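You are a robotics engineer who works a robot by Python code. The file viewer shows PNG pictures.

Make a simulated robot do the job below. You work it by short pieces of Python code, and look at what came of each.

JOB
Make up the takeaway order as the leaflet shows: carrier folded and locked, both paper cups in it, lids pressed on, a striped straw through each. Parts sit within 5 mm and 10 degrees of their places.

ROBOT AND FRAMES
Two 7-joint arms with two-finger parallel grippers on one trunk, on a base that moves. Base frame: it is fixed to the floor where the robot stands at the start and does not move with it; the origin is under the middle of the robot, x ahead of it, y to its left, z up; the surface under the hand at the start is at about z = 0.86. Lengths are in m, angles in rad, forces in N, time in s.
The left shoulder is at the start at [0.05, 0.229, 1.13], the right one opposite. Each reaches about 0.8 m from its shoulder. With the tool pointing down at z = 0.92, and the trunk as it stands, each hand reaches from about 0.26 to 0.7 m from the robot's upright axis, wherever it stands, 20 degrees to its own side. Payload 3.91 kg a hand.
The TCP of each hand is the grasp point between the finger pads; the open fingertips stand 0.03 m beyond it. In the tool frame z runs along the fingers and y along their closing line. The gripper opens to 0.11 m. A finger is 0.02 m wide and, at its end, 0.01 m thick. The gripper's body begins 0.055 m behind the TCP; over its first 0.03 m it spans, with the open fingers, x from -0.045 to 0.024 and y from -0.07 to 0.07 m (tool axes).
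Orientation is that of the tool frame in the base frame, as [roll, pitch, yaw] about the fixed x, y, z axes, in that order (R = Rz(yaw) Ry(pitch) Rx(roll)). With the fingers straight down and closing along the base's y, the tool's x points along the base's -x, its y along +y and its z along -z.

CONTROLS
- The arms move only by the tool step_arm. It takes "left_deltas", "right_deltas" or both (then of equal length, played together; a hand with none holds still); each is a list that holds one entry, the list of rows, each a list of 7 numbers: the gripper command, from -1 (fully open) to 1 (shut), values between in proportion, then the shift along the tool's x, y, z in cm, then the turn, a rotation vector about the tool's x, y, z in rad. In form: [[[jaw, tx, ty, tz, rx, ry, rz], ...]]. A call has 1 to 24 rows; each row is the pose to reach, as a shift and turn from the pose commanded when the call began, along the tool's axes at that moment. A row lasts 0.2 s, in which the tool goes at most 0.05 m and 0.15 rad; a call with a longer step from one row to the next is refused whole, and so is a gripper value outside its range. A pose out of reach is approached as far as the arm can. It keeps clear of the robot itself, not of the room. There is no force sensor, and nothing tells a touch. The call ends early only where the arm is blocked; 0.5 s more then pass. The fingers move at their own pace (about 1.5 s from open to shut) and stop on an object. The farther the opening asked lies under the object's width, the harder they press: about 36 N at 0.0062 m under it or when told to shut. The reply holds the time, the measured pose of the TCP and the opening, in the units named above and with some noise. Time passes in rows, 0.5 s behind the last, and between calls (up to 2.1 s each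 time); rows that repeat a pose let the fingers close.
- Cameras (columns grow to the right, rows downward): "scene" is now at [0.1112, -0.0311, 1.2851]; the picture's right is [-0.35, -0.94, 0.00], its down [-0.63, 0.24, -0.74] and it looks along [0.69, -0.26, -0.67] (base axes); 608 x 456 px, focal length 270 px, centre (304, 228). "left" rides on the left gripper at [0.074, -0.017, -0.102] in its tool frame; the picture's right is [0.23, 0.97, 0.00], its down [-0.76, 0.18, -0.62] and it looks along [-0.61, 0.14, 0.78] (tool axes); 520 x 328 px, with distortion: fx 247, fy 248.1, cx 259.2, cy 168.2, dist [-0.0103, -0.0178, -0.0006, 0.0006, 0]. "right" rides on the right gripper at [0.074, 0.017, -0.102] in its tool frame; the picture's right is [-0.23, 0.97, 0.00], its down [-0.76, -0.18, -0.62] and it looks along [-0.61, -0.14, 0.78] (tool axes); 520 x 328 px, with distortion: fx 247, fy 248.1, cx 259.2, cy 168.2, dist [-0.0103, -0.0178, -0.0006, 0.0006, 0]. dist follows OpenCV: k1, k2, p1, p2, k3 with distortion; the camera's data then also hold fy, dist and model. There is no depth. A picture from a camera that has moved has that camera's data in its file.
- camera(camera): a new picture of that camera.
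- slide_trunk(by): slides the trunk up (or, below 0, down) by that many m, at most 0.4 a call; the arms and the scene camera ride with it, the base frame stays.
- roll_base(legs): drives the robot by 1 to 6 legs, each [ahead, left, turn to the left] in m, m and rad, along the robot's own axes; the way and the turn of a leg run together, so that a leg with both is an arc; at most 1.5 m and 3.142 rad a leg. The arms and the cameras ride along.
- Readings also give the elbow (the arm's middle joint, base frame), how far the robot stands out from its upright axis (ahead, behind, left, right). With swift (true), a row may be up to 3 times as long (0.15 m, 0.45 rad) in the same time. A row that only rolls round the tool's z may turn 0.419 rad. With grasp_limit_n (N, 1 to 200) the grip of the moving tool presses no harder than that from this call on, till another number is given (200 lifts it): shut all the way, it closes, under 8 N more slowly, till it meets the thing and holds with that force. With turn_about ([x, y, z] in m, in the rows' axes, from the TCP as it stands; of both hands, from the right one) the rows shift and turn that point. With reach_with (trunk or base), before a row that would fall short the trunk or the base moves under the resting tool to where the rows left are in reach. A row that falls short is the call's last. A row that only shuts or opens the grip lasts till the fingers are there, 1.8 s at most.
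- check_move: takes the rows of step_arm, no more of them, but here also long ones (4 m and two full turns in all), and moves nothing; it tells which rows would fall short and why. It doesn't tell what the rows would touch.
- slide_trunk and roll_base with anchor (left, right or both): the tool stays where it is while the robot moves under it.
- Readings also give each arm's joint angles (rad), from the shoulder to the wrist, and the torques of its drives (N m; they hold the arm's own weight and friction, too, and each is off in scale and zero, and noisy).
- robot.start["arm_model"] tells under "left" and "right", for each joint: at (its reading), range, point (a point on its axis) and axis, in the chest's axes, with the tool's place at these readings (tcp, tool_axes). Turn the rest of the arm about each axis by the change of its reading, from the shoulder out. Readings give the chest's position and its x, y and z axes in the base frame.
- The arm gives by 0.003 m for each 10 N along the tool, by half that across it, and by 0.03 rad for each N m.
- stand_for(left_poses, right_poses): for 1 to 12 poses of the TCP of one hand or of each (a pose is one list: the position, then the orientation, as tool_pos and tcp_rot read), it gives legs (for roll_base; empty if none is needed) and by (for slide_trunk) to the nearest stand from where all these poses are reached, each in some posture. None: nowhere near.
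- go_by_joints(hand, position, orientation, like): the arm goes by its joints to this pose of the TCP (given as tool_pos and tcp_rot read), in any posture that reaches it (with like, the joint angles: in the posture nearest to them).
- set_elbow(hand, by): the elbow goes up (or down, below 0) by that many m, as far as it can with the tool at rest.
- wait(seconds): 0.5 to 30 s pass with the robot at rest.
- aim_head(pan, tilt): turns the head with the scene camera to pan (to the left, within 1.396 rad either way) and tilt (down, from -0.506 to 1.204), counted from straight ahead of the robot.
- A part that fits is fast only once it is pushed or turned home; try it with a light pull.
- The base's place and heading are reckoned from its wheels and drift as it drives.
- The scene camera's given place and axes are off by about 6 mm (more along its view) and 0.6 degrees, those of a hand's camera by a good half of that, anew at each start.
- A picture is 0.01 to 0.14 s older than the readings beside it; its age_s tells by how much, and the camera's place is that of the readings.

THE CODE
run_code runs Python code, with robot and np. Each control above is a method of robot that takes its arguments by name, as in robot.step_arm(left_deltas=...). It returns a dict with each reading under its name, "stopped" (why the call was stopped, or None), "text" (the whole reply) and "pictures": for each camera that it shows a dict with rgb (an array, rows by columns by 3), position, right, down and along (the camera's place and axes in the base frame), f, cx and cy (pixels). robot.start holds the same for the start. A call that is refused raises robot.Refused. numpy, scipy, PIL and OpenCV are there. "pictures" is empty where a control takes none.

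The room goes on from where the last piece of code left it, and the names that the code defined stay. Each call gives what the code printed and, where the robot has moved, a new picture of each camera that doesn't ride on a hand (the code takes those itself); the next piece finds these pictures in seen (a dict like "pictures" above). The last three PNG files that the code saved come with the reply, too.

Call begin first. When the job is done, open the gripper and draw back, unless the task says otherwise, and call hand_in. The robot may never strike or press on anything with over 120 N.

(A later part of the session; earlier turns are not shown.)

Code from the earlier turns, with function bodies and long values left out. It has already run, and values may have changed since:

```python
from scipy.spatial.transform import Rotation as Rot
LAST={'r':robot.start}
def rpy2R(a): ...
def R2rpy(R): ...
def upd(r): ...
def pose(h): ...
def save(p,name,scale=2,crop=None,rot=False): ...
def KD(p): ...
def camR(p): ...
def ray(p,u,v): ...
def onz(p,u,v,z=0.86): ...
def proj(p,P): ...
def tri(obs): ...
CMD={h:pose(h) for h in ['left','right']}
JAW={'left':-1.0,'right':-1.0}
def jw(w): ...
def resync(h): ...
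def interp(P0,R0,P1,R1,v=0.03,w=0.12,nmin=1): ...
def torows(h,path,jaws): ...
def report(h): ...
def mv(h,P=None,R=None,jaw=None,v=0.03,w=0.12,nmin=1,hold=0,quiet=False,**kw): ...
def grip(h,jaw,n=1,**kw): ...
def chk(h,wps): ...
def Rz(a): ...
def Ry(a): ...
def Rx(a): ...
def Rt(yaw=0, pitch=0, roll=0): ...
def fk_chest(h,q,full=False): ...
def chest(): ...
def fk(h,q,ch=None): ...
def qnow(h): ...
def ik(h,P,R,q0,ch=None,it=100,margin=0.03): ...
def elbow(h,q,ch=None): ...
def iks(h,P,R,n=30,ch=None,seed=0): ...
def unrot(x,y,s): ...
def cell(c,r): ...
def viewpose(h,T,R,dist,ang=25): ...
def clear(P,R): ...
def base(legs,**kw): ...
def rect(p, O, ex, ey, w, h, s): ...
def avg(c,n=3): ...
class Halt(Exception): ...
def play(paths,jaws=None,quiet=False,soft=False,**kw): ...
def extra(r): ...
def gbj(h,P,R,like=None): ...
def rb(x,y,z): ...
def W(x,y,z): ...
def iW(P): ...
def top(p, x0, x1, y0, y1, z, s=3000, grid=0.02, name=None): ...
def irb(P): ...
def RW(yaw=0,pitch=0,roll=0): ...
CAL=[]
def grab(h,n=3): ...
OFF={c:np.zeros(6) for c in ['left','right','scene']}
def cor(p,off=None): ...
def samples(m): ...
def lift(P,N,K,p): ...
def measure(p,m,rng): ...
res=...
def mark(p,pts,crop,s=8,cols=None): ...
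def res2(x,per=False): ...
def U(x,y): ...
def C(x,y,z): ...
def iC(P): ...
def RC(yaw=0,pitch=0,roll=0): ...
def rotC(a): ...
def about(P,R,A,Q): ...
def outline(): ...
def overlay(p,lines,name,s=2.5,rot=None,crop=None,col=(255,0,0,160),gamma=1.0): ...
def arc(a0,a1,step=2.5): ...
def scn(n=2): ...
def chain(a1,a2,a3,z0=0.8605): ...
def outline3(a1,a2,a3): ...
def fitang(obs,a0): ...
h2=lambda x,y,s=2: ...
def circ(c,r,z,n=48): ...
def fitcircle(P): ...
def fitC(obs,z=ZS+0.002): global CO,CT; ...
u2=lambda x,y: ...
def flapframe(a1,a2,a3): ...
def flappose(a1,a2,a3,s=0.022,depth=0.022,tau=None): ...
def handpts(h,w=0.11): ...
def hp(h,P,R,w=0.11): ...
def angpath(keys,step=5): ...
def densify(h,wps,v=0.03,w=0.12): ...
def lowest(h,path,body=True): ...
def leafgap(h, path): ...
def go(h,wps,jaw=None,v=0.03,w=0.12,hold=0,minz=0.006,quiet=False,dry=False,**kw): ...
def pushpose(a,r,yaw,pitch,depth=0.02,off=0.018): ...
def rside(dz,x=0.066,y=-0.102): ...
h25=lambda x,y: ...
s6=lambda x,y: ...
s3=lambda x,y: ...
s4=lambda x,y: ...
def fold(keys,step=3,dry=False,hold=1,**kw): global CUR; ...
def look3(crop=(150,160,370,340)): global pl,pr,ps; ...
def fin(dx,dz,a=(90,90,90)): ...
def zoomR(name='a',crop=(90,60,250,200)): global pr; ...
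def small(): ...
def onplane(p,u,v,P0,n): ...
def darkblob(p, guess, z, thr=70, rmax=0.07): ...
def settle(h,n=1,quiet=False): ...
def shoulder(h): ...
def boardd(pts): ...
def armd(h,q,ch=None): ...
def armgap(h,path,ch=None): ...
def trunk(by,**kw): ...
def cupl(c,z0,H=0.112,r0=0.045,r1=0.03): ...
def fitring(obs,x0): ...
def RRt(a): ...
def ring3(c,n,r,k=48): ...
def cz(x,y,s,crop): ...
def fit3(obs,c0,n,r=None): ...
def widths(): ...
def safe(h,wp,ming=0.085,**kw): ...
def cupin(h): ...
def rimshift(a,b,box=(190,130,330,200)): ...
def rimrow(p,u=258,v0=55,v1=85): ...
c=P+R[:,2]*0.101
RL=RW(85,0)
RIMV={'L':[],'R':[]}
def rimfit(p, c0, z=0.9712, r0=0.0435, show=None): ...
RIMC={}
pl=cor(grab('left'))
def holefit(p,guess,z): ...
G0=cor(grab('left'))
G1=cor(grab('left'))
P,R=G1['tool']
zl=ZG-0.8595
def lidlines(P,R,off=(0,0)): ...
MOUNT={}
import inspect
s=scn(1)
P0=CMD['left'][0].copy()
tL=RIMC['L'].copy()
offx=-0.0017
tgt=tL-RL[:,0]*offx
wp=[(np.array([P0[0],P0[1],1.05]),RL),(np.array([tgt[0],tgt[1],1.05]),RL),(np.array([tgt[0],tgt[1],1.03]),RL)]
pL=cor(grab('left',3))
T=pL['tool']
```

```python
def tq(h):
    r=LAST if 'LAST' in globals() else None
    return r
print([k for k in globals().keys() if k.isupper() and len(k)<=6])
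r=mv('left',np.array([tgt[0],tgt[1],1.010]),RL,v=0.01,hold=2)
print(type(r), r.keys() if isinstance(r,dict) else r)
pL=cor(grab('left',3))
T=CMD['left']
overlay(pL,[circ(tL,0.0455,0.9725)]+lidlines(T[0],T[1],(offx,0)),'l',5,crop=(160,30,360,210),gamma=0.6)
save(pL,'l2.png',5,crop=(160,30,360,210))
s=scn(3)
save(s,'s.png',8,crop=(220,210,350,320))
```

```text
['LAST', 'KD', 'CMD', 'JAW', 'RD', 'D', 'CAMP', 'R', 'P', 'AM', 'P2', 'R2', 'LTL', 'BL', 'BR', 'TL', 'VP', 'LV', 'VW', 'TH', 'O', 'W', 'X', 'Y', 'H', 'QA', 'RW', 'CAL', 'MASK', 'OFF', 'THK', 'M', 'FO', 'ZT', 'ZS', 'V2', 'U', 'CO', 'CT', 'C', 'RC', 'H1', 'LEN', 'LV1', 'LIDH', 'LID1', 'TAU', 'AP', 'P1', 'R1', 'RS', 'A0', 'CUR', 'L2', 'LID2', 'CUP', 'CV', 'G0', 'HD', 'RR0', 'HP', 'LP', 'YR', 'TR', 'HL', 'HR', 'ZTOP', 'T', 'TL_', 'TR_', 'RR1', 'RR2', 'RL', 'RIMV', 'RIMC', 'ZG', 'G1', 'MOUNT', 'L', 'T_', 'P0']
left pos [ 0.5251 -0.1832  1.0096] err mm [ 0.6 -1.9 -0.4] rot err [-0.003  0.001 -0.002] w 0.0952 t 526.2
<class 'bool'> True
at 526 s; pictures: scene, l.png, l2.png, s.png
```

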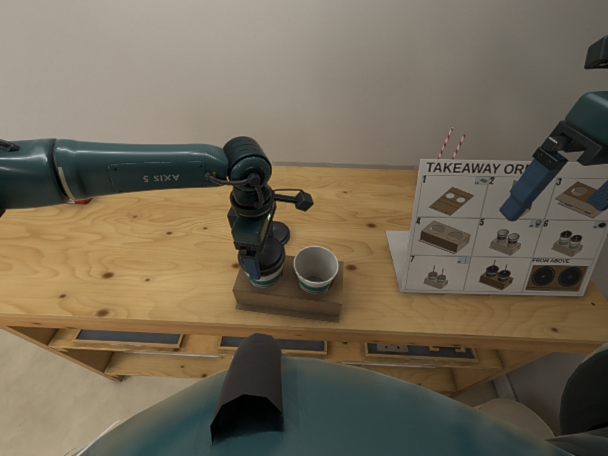

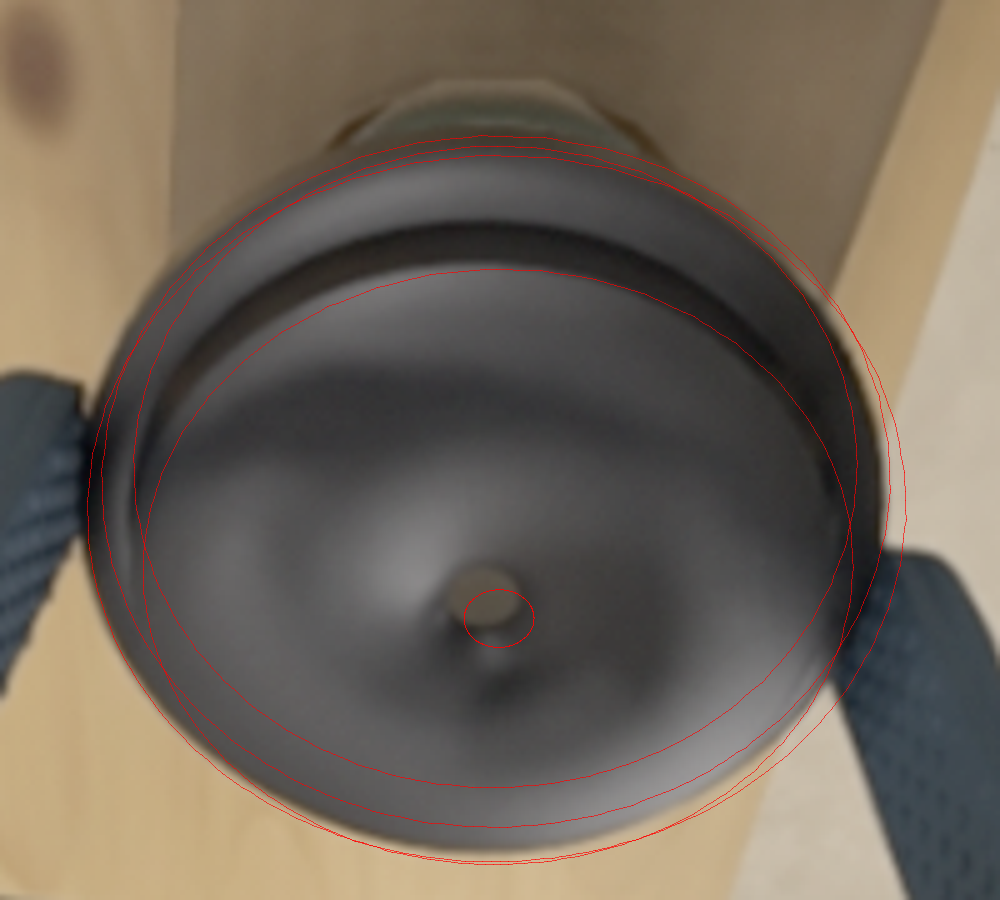

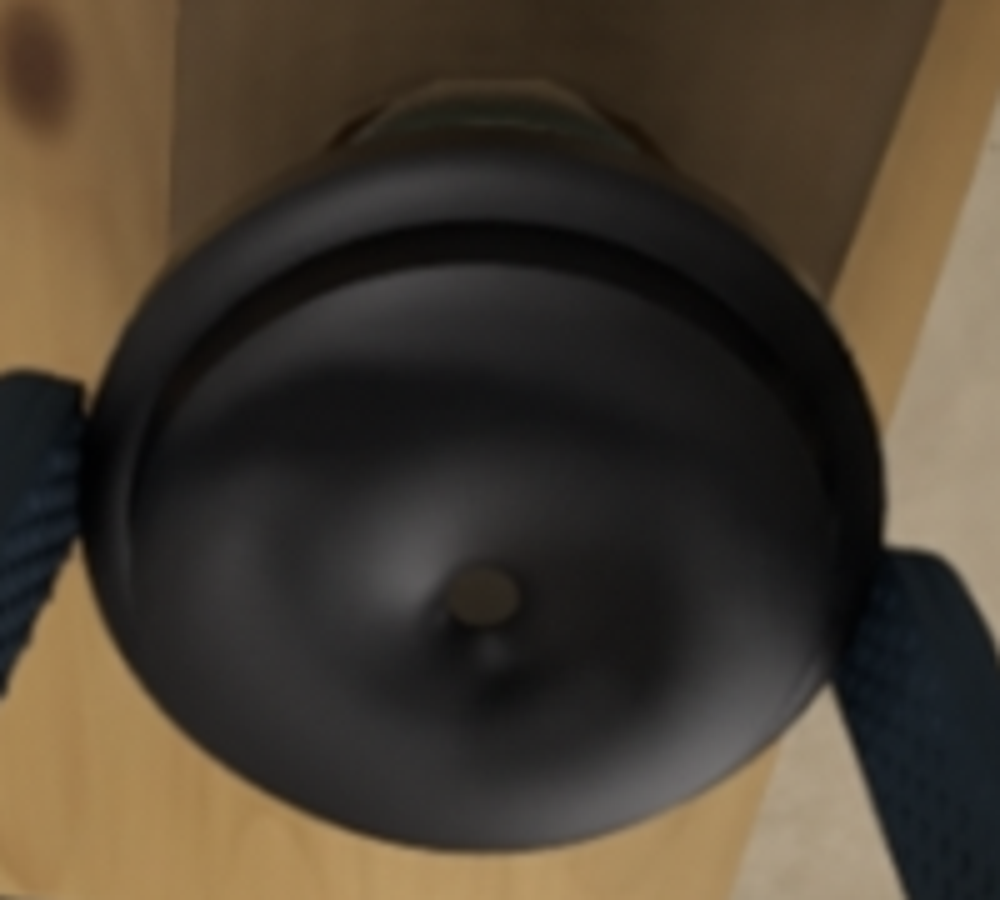

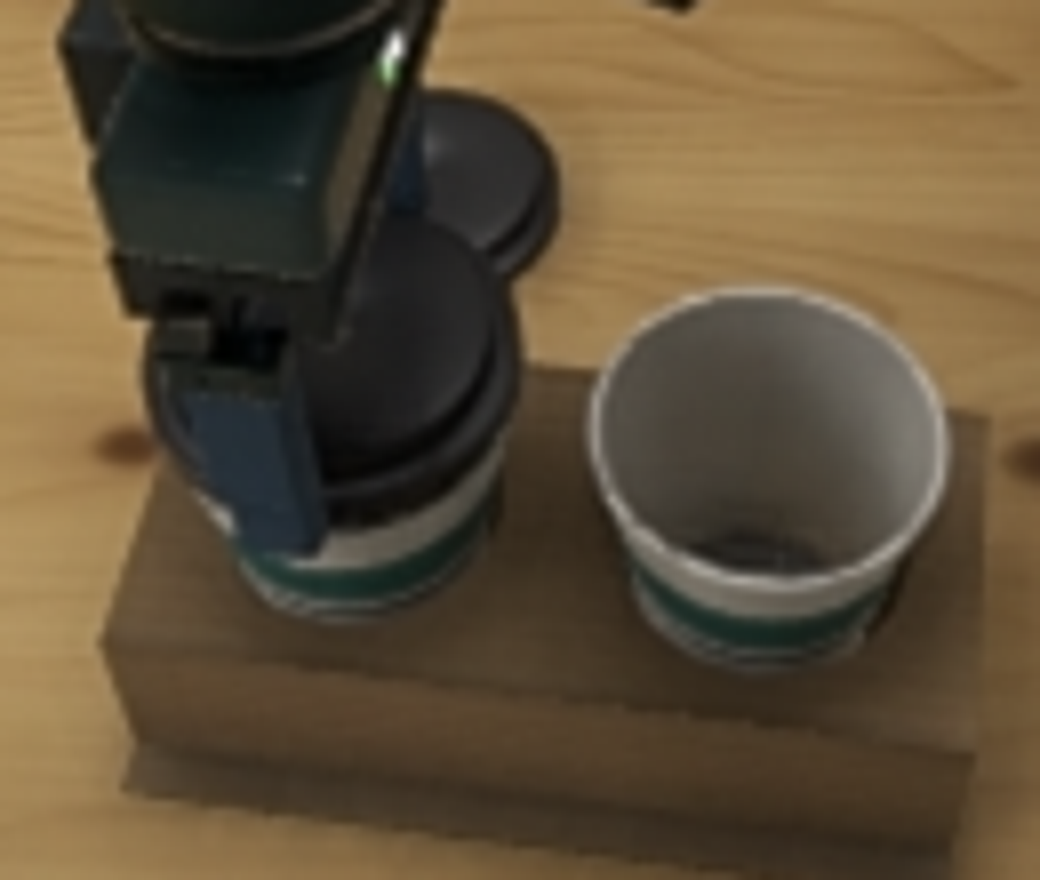

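```python
for i in range(4):
    p=robot.camera(camera='left')['pictures']['left']
    print(np.round(p['position'],5), np.round(p['along'],4))
print(MOUNT['left'])
print(LAST.keys() if isinstance(LAST,dict) else type(LAST))
ps=[]
for i in range(4):
    settle('left',1,quiet=True)
    p=robot.camera(camera='left')['pictures']['left']
    P_,R_=pose('left')
    print(np.round(p['position'],5), np.round((P_-CMD['left'][0])*1000,1))
```

```text
[ 0.5217 -0.2568  1.1119] [ 0.0297  0.62   -0.784 ]
[ 0.5217 -0.2568  1.1119] [ 0.0297  0.62   -0.784 ]
[ 0.5217 -0.2568  1.1119] [ 0.0297  0.62   -0.784 ]
[ 0.5217 -0.2568  1.1119] [ 0.0297  0.62   -0.784 ]
(array([ 0.0739, -0.0165, -0.1015]), array([[ 0.2266, -0.7612, -0.6076],
       [ 0.974 ,  0.1775,  0.1409],
       [ 0.0006, -0.6237,  0.7816]]))
dict_keys(['r'])
[ 0.5215 -0.2564  1.1118] [-0.6 -0.2  0.7]
[ 0.521  -0.2563  1.1114] [-1.1  0.8 -0.6]
[ 0.5202 -0.2572  1.1111] [ 0.3 -2.   0.3]
[ 0.523  -0.2535  1.1116] [1.6 2.1 0.5]
at 530 s; pictures: scene
```

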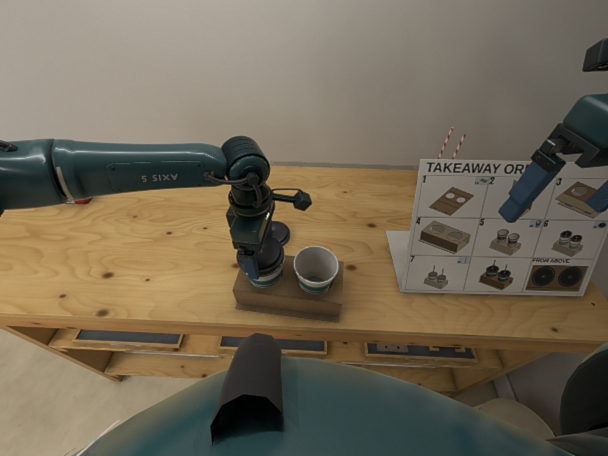

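```python
def gcmd(h,n=3):
    """picture whose pose comes from the commanded tool pose + mean mount"""
    p=grab(h,n)
    P_,R_=CMD[h]
    q=dict(p)
    m,Rm=MOUNT[h]
    Rc=R_@Rm
    q['position']=P_+R_@m; q['right']=Rc[:,0]; q['down']=Rc[:,1]; q['along']=Rc[:,2]
    q['tool']=(P_.copy(),R_.copy())
    return q,p
q,p=gcmd('left',1)
print(np.round(q['position'],4),np.round(p['position'],4),np.round(cor(p)['position'],4))
print(np.round(q['along'],4),np.round(p['along'],4),np.round(cor(p)['along'],4))
print(np.round(q['right'],4),np.round(p['right'],4),np.round(cor(p)['right'],4))
print(OFF, p.keys())
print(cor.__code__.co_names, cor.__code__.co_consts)
mv('left',np.array([tgt[0],tgt[1],1.06]),RL,v=0.02,hold=3)
q,p=gcmd('left',4); q=cor(q)
A1=q
T=CMD['left']
overlay(q,[circ(tL,0.0455,0.9715)]+lidlines(T[0],T[1],(offx,0)),'l',5,crop=(160,10,360,210),gamma=0.7)
save(q,'l2.png',5,crop=(160,10,360,210))
```

```text
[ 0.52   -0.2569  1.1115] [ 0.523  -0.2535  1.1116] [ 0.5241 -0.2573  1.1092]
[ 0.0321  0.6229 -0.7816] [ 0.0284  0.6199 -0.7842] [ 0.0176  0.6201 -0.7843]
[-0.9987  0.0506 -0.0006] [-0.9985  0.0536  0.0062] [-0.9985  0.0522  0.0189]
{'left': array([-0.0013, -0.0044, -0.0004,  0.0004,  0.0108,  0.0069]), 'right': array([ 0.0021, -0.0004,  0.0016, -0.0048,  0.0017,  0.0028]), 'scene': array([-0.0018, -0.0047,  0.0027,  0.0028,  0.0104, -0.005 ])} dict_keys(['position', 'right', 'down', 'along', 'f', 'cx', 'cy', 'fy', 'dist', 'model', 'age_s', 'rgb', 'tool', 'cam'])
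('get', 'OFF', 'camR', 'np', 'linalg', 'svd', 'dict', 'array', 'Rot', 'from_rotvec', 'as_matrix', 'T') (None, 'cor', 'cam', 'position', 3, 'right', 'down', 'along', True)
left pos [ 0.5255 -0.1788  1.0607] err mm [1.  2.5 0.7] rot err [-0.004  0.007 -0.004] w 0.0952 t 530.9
at 531 s; pictures: scene, l.png, l2.png
```

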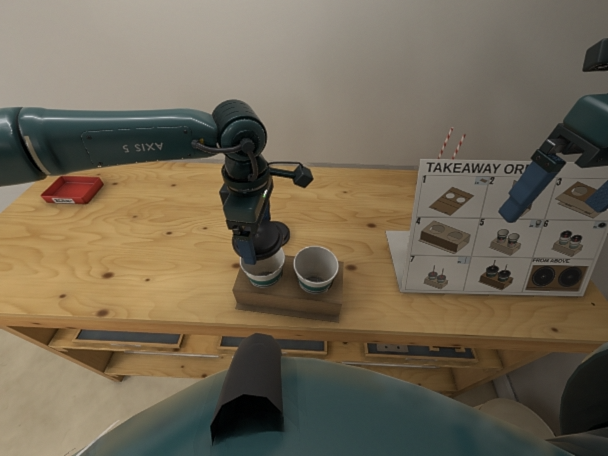

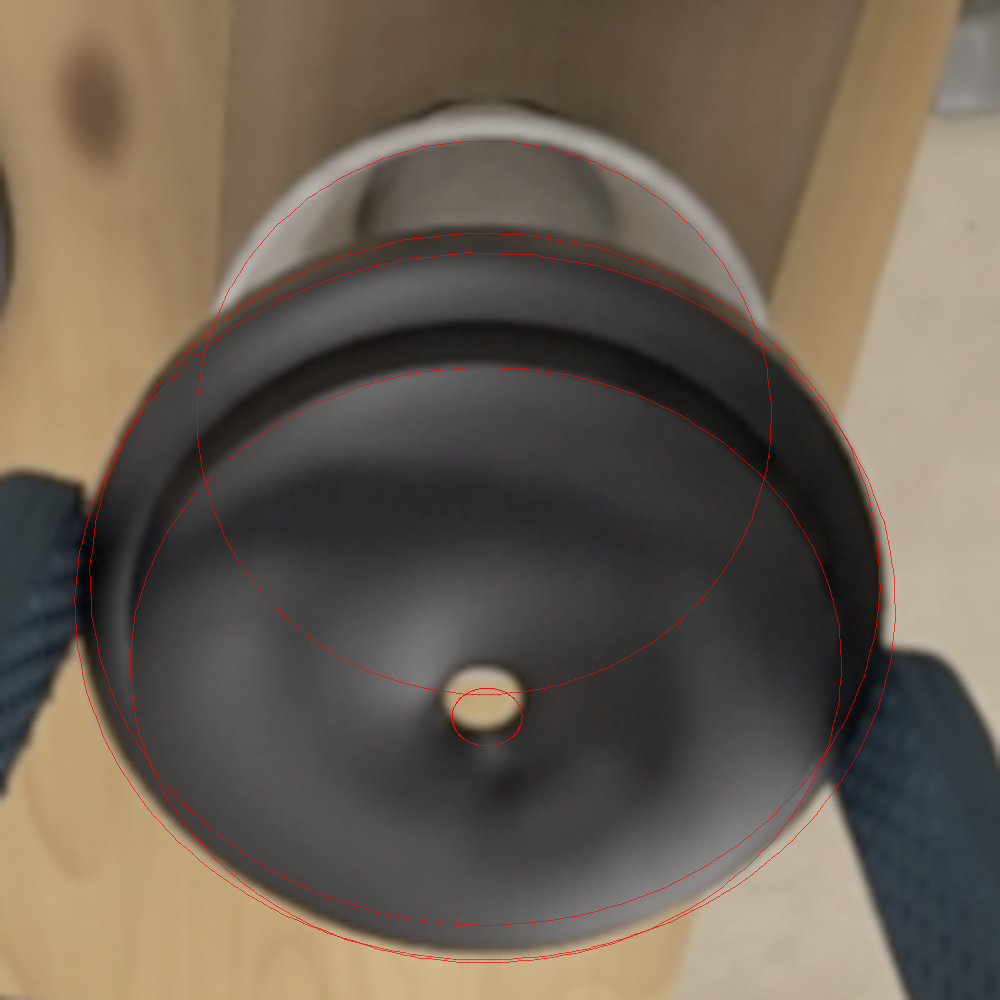

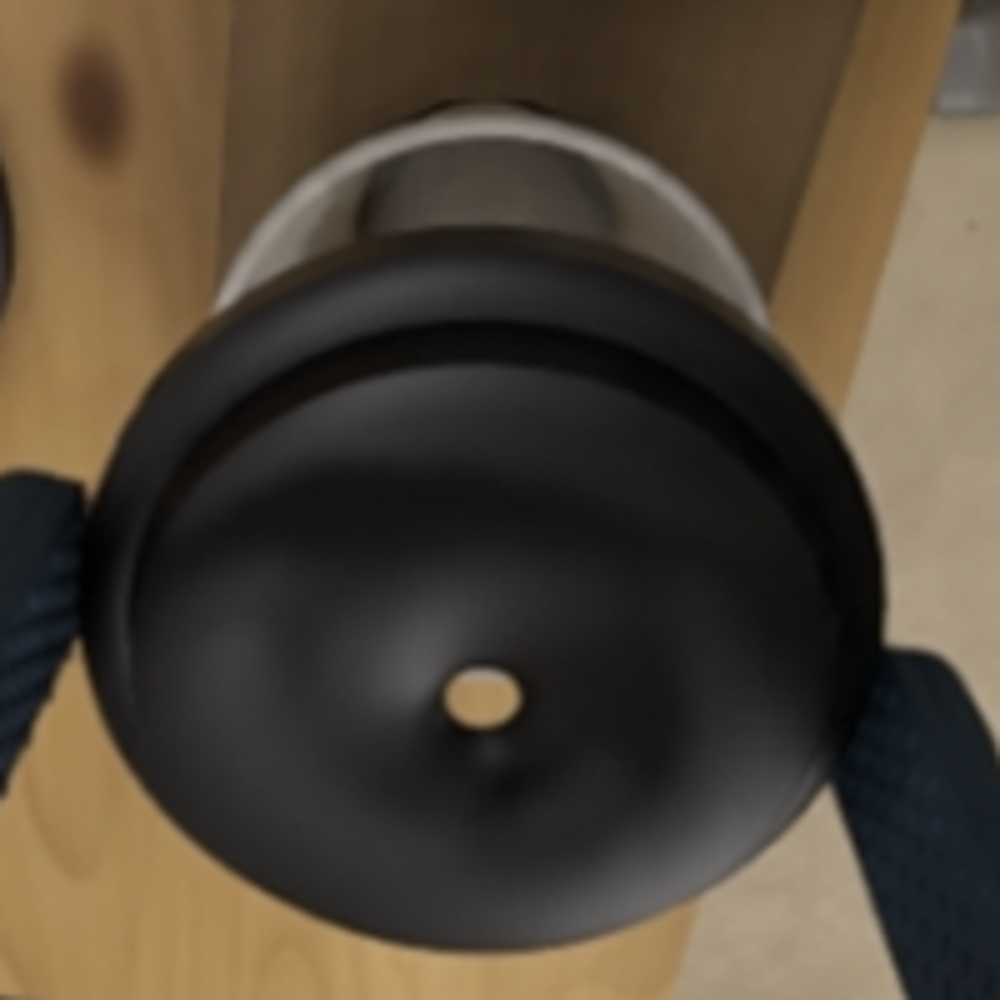

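```python
from scipy.ndimage import map_coordinates, gaussian_filter1d
from scipy.optimize import least_squares
def prj(p,Ps):
    return np.array([proj(p,P)[:2] for P in Ps])
def radial(p,c,z,ang,r0,r1,n=61):
    rs=np.linspace(r0,r1,n)
    d=np.array([np.cos(ang),np.sin(ang),0])
    uv=prj(p,[np.array([c[0],c[1],z])+r*d for r in rs])
    g=p['rgb'].astype(float).mean(2)
    return rs,map_coordinates(g,[uv[:,1],uv[:,0]],order=1,mode='nearest'),uv
def arcfit(p,c,z,angs,r0,r1,mode,rfix):
    pts=[];uvs=[]
    for a in angs:
        rs,g,uv=radial(p,c,z,a,r0,r1)
        g=gaussian_filter1d(g,1.5)
        if mode=='ridge': s=g
        elif mode=='up': s=np.gradient(g)
        else: s=-np.gradient(g)
        i=np.argmax(s[2:-2])+2
        den=s[i-1]-2*s[i]+s[i+1]
        r=rs[i]+(rs[1]-rs[0])*(0.5*(s[i-1]-s[i+1])/den if den!=0 else 0)
        pts.append([c[0]+r*np.cos(a),c[1]+r*np.sin(a)]);uvs.append(uv[i])
    pts=np.array(pts)
    f=least_squares(lambda x:np.hypot(*(pts-x).T)-rfix,np.array(c[:2]),loss='soft_l1',f_scale=0.0003)
    return f.x,np.round(f.fun*1000,1),pts
a0=np.arctan2(RL[1,0],RL[0,0])
T=CMD['left']
c0=tL+RL[:,0]*0.003
for mode,z,rf in [('ridge',0.9715,0.0437),('down',0.9705,0.0455)]:
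    c,res,_=arcfit(A1,c0,z,a0+np.radians(np.r_[-50:-14:4,15:55:4]),0.040,0.049,mode,rf)
    print('rim',mode,np.round(RL.T[:2,:2]@(c-T[0][:2])*1000,2),res)
zb=T[0][2]-zl
c,res,_=arcfit(A1,T[0],zb,a0+np.radians(np.r_[-70:71:7]),0.043,0.052,'up',0.048)
print('lid near',np.round(RL.T[:2,:2]@(c-T[0][:2])*1000,2),res)
c,res,_=arcfit(A1,T[0],zb+0.007,a0+np.radians(np.r_[110:251:7]),0.043,0.054,'up',0.047)
print('lid far',np.round(RL.T[:2,:2]@(c-T[0][:2])*1000,2),res)
c,res,_=arcfit(A1,T[0],zb+0.015,a0+np.radians(np.r_[-70:71:7]),0.034,0.042,'down',0.04)
print('lid top near',np.round(RL.T[:2,:2]@(c-T[0][:2])*1000,2),res)
```

```text
Traceback (most recent call last):
  File "code105", line 30, in <module>
    c,res,_=arcfit(A1,c0,z,a0+np.radians(np.r_[-50:-14:4,15:55:4]),0.040,0.049,mode,rf)
            ~~~~~~^^^^^^^^^^^^^^^^^^^^^^^^^^^^^^^^^^^^^^^^^^^^^^^^^^^^^^^^^^^^^^^^^^^^^
  File "code105", line 14, in arcfit
    rs,g,uv=radial(p,c,z,a,r0,r1)
            ~~~~~~^^^^^^^^^^^^^^^
  File "code105", line 10, in radial
    return rs,map_coordinates(g,[uv[:,1],uv[:,0]],order=1,mode='nearest'),uv
                                 ~~^^^^^
IndexError: index 1 is out of bounds for axis 1 with size 1
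at 531 s; pictures: none, as the robot has not moved
```

```python
print(proj(A1,tL))
def prj(p,Ps): return np.array(proj(p,np.array(Ps))).reshape(-1,2)
def lidfit(A,T,tc,a0,rimang):
    out={}
    for mode,z,rf in [('ridge',0.9715,0.0437),('down',0.9705,0.0455)]:
        c,res,_=arcfit(A,tc,z,a0+np.radians(rimang),0.040,0.049,mode,rf)
        out['rim'+mode]=T[1].T[:2,:2]@(c-T[0][:2])
        print('rim',mode,np.round(out['rim'+mode]*1000,2),res)
    zb=T[0][2]-zl
    for nm,dz,an,r0,r1,mode,rf in [('near',0,np.r_[-63:64:7],0.044,0.052,'up',0.048),('far',0.007,np.r_[110:251:7],0.043,0.054,'up',0.047),('topnear',0.015,np.r_[-63:64:7],0.036,0.043,'down',0.04)]:
        c,res,_=arcfit(A,T[0],zb+dz,a0+np.radians(an),r0,r1,mode,rf)
        out[nm]=T[1].T[:2,:2]@(c-T[0][:2])
        print('lid',nm,np.round(out[nm]*1000,2),res)
    return out
o=lidfit(A1,T,c0,a0,np.r_[-62:-24:4,3:42:4])
```

```text
[[255.7005  -1.4084]]
rim ridge [1.91 0.48] [ 4.8  3.7  0.8  0.1 -0.1 -0.2 -0.3 -0.2 -0.1 -0.2 -0.1 -0.1 -0.  -0.
 -0.   0.   0.1  0.1  0.2  0.3]
rim down [1.45 0.03] [-1.7 -4.1  0.3  0.1  0.1  0.1  0.1  0.   0.  -0.   0.1  0.7 -0.2 -0.1
 -0.4  0.2  0.  -0.2  0.1 -0. ]
lid near [-1.14 -0.58] [ 0.5  0.1 -0.2 -0.4 -0.9 -0.   0.1  0.1  0.1  0.  -0.   0.  -0.   3.2
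  0.1 -0.  -0.2 -0.1 -0.1]
lid far [-1.01 -0.24] [ 0.2  0.2 -0.1 -0.1 -0.3 -0.3 -0.5 -0.4 -0.3  0.2  0.6  0.7  0.6  0.4
  0.5 -0.1 -0.2 -0.1 -0.3 -0.3 -0.2]
lid topnear [-1.72 -0.5 ] [ 0.4 -0.3 -0.  -0.2 -0.  -0.  -0.  -0.   0.1  0.1 -0.1  0.   0.   0.1
  0.1 -0.  -0.  -0.1 -0.1]
at 531 s; pictures: none, as the robot has not moved
```

```python
tgt2=tgt+RL[:,0]*0.003+RL[:,1]*0.0007
mv('left',np.array([tgt2[0],tgt2[1],1.042]),RL,v=0.01,hold=3)
q,p=gcmd('left',4); A2=cor(q)
T=CMD['left']
o=lidfit(A2,T,T[0]-RL[:,0]*0.0013,a0,np.r_[-46:-22:3,3:30:3])
overlay(A2,[circ(T[0]-RL[:,0]*0.0013-RL[:,1]*0.00045,0.0455,0.9705)]+lidlines(T[0],T[1],(-0.0013,-0.00045)),'l',5,crop=(160,10,360,210),gamma=0.7)
r=LAST['r']; print([k for k in r.keys()])
```

```text
left pos [ 0.5234 -0.1824  1.0422] err mm [0.4 1.6 0.2] rot err [-0.002  0.006 -0.006] w 0.0952 t 532.0
rim ridge [-1.14  0.81] [ 4.7  6.1  1.6  0.2 -0.1 -0.6 -1.  -1.5 -0.5 -0.4 -0.3 -0.1  0.1  0.1
  0.2  0.5  0.5]
rim down [-2.02 -1.26] [-1.5  3.3 -3.6  0.8  0.5  0.  -0.1 -0.3 -0.   0.1  0.1 -0.1  0.  -0.
  0.1 -0.  -0.1]
lid near [-0.93 -0.75] [ 0.6  0.1 -0.3 -0.5 -1.  -0.  -1.7 -0.2 -0.   1.9  2.5  2.7  2.6  2.2
 -0.2 -0.1 -0.4 -0.3 -0.4]
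lid far [-0.99 -0.26] [ 0.2  0.2 -0.1 -0.1 -0.3 -0.3 -0.5 -0.4 -0.3  0.3  0.7  0.7  0.7  0.4
  0.5 -0.  -0.3 -0.2 -0.2 -0.3 -0.2]
lid topnear [-1.72 -0.54] [ 0.5 -0.3  0.  -0.2 -0.  -0.1 -0.   0.   0.1  0.1 -0.   0.1  0.   0.1
  0.1 -0.  -0.  -0.1 -0.1]
['stopped', 'text', 't', 'left_tool_pos', 'left_tcp_rot', 'left_gripper_width', 'left_joint angles', 'left_joint torques', 'left_elbow', 'right_tool_pos', 'right_tcp_rot', 'right_gripper_width', 'right_joint angles', 'right_joint torques', 'right_elbow', "left joints allow a turn about the tool's z of", 'trunk travel left (down, up)', 'robot x, y, heading', 'stands out', 'chest position', 'chest axes', 'head pan, tilt', 'pictures']
at 532 s; pictures: scene, l.png
```

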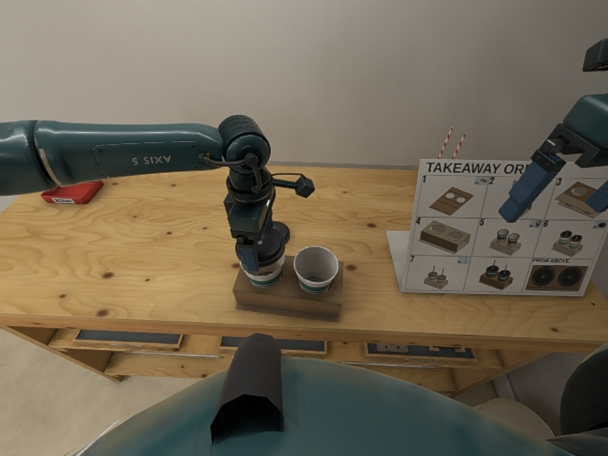

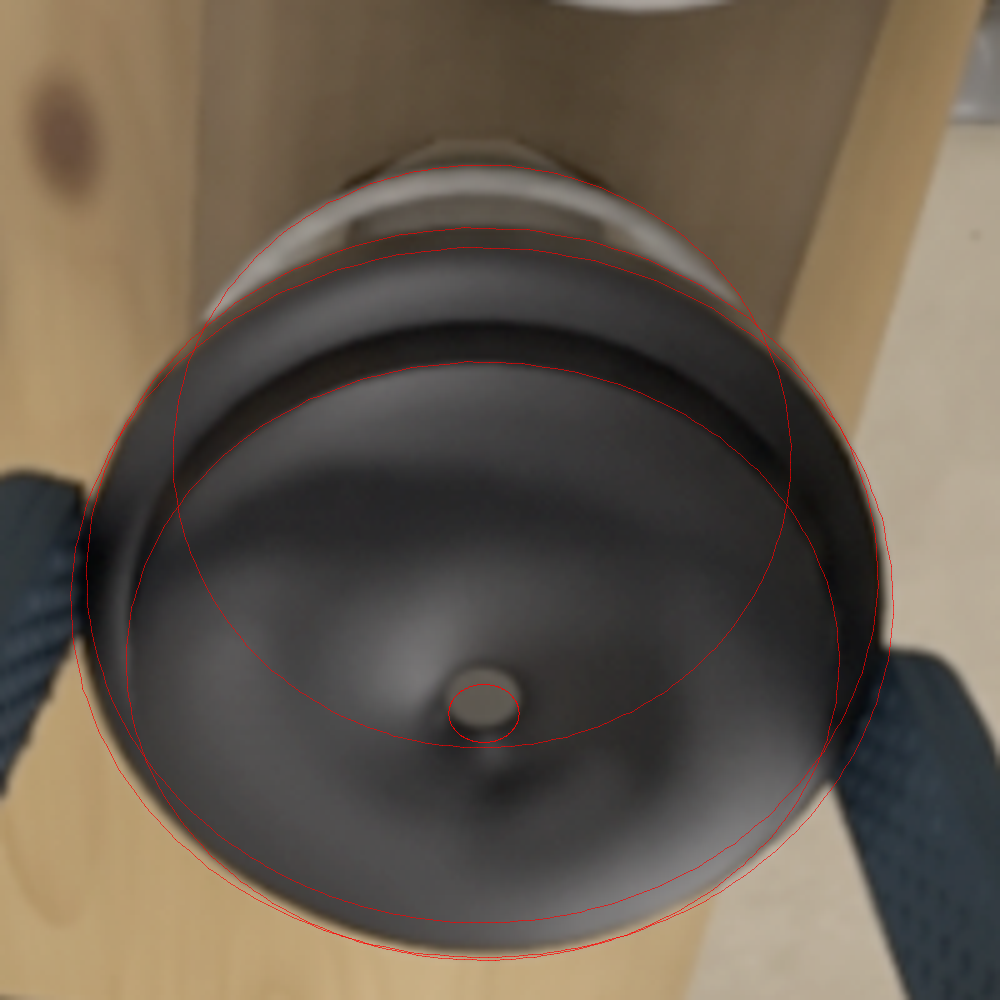

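```python
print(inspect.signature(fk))
def jac(h):
    q=np.array(qnow(h)); J=np.zeros((3,7))
    f0=fk(h,q)[0]
    for i in range(7):
        d=q.copy(); d[i]+=1e-4
        J[:,i]=(fk(h,d)[0]-f0)/1e-4
    return J
def tau(h): return np.array(LAST['r'][h+'_joint torques'])
def fz(h,t0):
    J=jac(h); d=tau(h)-t0
    return np.round(np.linalg.lstsq(J.T,d,rcond=None)[0],1), np.round(d,2)
def holepx(p,c=(256.6,149.5),r=12):
    g=p['rgb'].astype(float).mean(2)
    return g
mv('left',np.array([tgt2[0],tgt2[1],1.012]),RL,v=0.01,hold=1)
mv('left',np.array([tgt2[0],tgt2[1],1.009]),RL,v=0.003,hold=1)
t0=tau('left')
ims=[]
for z in [1.006,1.004,1.002,1.000,0.998]:
    mv('left',np.array([tgt2[0],tgt2[1],z]),RL,v=0.002,hold=1)
    print(z,*fz('left',t0))
    q,p=gcmd('left',2); ims.append(cor(q))
from PIL import Image
def strip(ps,name,crop,s=3,gamma=0.7,cols=None):
    ts=[]
    for p in ps:
        a=(255*(p['rgb'][crop[1]:crop[3],crop[0]:crop[2]]/255.)**gamma).astype(np.uint8)
        ts.append(np.array(Image.fromarray(a).resize((int(a.shape[1]*s),int(a.shape[0]*s)),Image.BICUBIC)))
    cols=cols or len(ts)
    while len(ts)%cols: ts.append(np.zeros_like(ts[0]))
    Image.fromarray(np.vstack([np.hstack(ts[i:i+cols]) for i in range(0,len(ts),cols)])).save(name)
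strip(ims,'st.png',(160,20,360,210),2.5,cols=3)
s=scn(3)
save(s,'s.png',8,crop=(220,210,350,320))
```

```text
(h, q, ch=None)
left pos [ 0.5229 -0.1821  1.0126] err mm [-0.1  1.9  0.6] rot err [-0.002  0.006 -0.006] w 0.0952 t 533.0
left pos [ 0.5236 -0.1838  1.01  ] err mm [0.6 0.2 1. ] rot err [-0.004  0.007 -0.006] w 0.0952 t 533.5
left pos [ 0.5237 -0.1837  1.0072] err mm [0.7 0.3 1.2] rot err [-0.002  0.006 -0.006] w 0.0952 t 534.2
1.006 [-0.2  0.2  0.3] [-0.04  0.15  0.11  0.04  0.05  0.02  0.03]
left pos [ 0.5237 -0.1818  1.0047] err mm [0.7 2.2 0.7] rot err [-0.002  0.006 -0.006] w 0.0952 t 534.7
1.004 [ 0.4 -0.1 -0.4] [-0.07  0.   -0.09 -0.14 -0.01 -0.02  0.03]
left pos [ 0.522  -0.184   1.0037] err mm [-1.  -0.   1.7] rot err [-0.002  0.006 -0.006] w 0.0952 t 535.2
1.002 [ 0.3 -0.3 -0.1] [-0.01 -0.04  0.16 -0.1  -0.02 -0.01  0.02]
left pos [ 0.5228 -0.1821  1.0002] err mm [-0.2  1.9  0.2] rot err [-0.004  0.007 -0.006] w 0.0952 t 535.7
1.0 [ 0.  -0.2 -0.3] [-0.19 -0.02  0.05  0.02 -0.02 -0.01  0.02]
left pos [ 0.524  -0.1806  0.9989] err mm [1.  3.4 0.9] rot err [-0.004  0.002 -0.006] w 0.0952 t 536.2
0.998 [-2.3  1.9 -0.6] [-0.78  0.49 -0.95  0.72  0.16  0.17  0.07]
at 536 s; pictures: scene, st.png, s.png
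```

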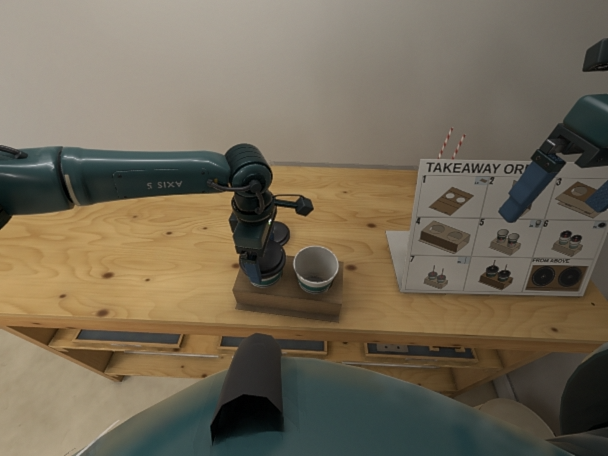

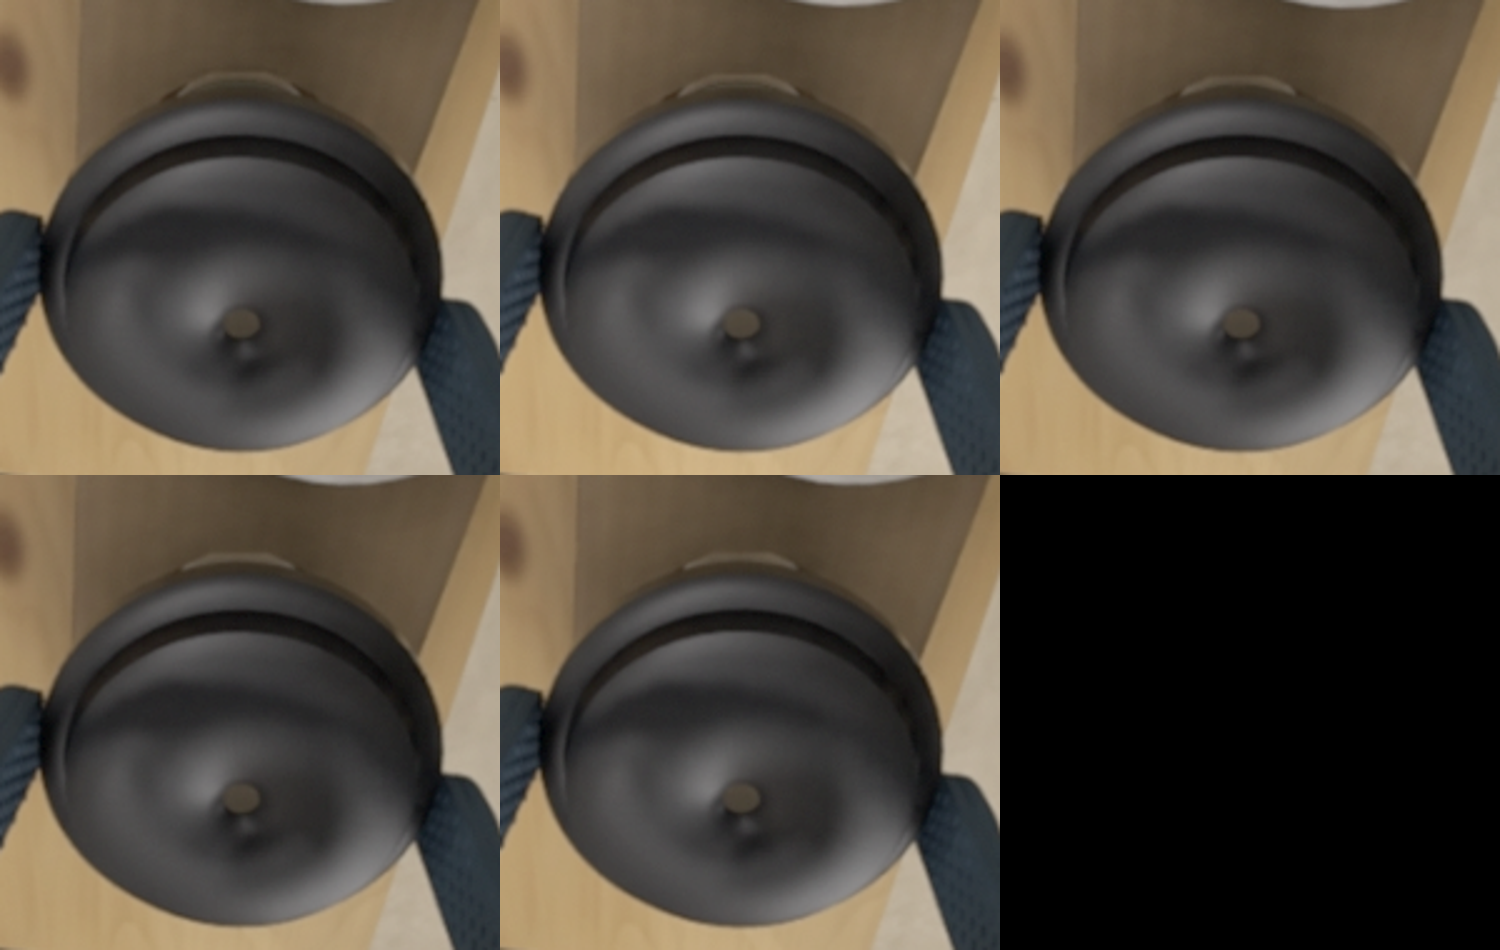

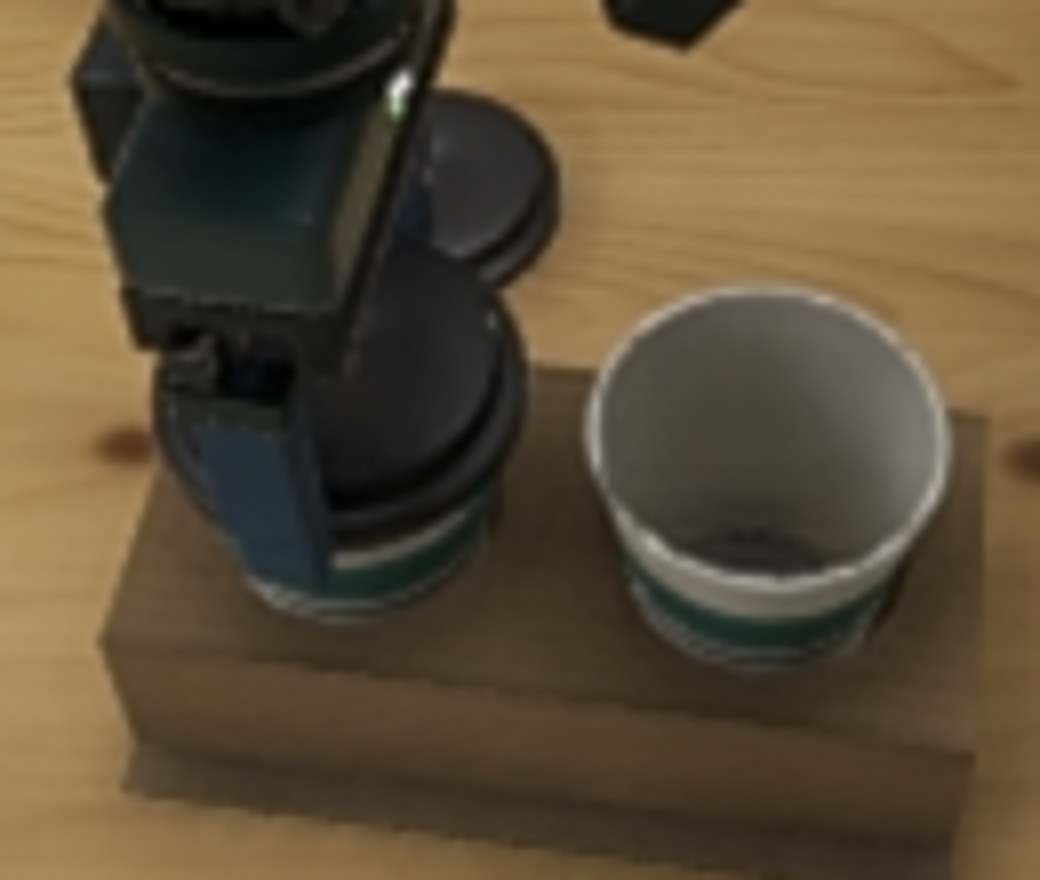

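```python
ims=[]
for z in [0.9965,0.995,0.9935,0.992]:
    mv('left',np.array([tgt2[0],tgt2[1],z]),RL,v=0.002,hold=1)
    print(z,*fz('left',t0))
    q,p=gcmd('left',2); ims.append(cor(q))
strip(ims,'st.png',(160,20,360,210),3,cols=2)
s=scn(3)
save(s,'s.png',8,crop=(220,210,350,320))
```

```text
left pos [ 0.5237 -0.1809  0.9987] err mm [0.7 3.1 2.2] rot err [-0.004  0.002 -0.006] w 0.0952 t 537.0
0.9965 [-2.1  1.5 -3.3] [-1.77  0.43 -1.79  0.73  0.2  -0.05  0.08]
left pos [ 0.5225 -0.1823  0.9989] err mm [-0.5  1.7  3.9] rot err [-0.004  0.002 -0.004] w 0.0953 t 537.5
0.995 [ 0.2 -0.6 -5.9] [-2.19 -0.26 -1.83 -0.14  0.12 -0.08 -0.05]
left pos [ 0.5222 -0.1824  0.9984] err mm [-0.8  1.6  4.9] rot err [-0.002  0.001 -0.004] w 0.0953 t 538.0
0.9935 [-1.5  0.6 -5.2] [-2.33  0.13 -2.1   0.65  0.12 -0.23  0.04]
left pos [ 0.5226 -0.1831  0.9955] err mm [-0.4  0.9  3.5] rot err [-0.004  0.002 -0.004] w 0.095 t 538.7
0.992 [-1.8  1.7 -3.6] [-1.86  0.6  -1.77  0.61  0.07  0.02 -0.02]
at 539 s; pictures: scene, st.png, s.png
```

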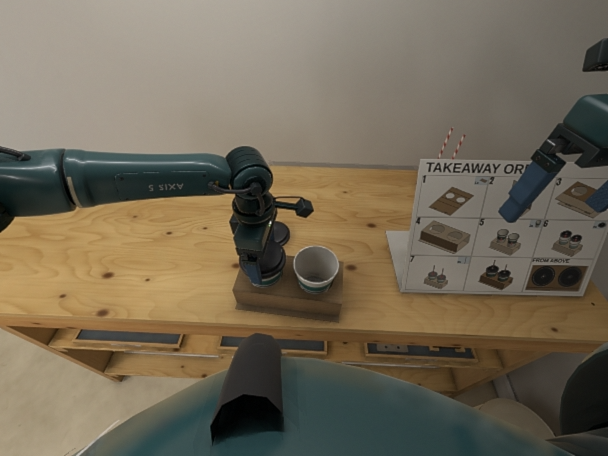

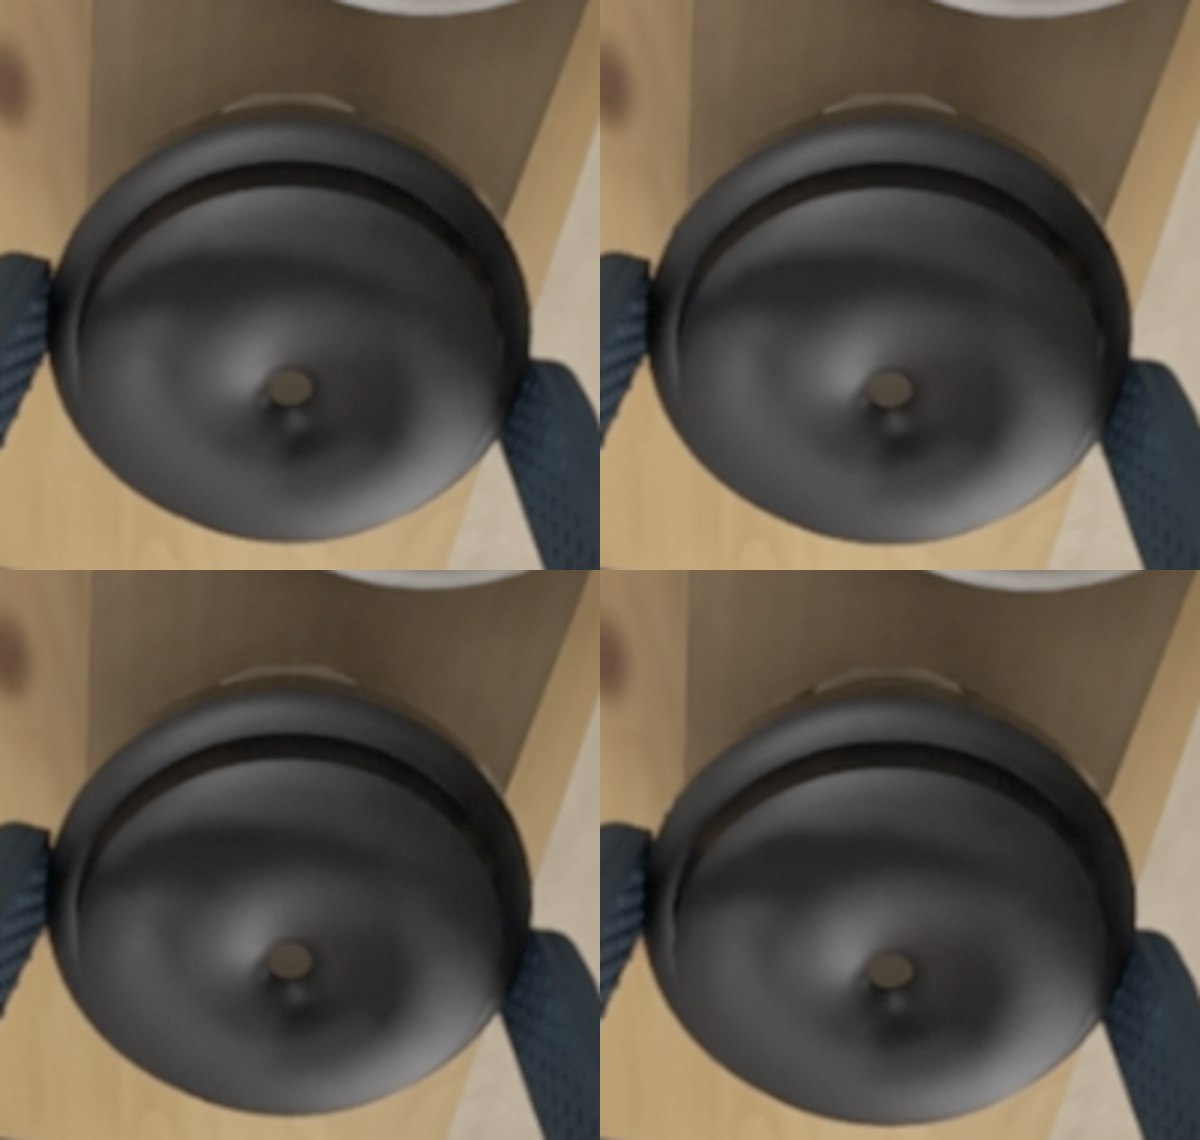

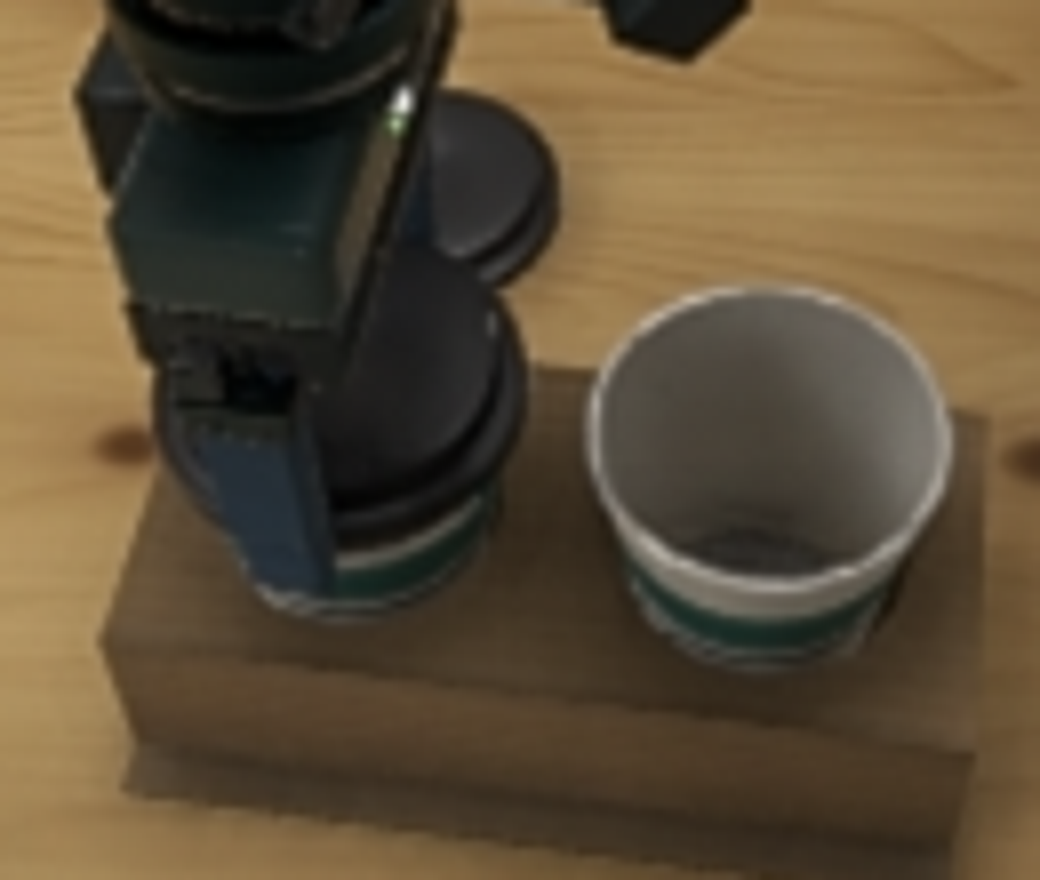

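```python
mv('left',np.array([tgt2[0],tgt2[1],0.9955]),RL,v=0.003,hold=1)
grip('left',-1,2)
mv('left',np.array([tgt2[0],tgt2[1],1.03]),RL,v=0.01,hold=1)
lidL=tgt2-RL[:,0]*0.0013
grip('left',jw(0.054),2,grasp_limit_n=200)
mv('left',np.array([lidL[0],lidL[1],1.022]),RL,v=0.005,hold=2)
q,p=gcmd('left',3); B0=cor(q)
def lidl(c,zb): return [circ(c,0.048,zb),circ(c,0.04,zb+0.015),circ(c,0.004,zb+0.015)]
overlay(B0,lidl(lidL,0.9671),'l',5,crop=(160,10,360,210),gamma=0.7)
s=scn(3); S0=s
save(s,'s.png',8,crop=(220,210,350,320))
```

```text
left pos [ 0.5227 -0.1834  0.9957] err mm [-0.3  0.6  0.2] rot err [-0.001  0.002 -0.006] w 0.0946 t 539.4
left pos [ 0.5227 -0.1833  0.9958] err mm [-0.3  0.7  0.3] rot err [-0.001  0.002 -0.006] w 0.1099 t 540.2
left pos [ 0.5228 -0.1817  1.0303] err mm [-0.2  2.3  0.3] rot err [-0.003  0.003 -0.006] w 0.1099 t 541.5
left pos [ 0.5225 -0.1818  1.0304] err mm [-0.5  2.2  0.4] rot err [-0.003  0.003 -0.006] w 0.0542 t 542.9
left pos [ 0.5239 -0.1818  1.0216] err mm [ 0.5  0.9 -0.4] rot err [-0.001  0.002 -0.006] w 0.0542 t 543.8
at 544 s; pictures: scene, l.png, s.png
```

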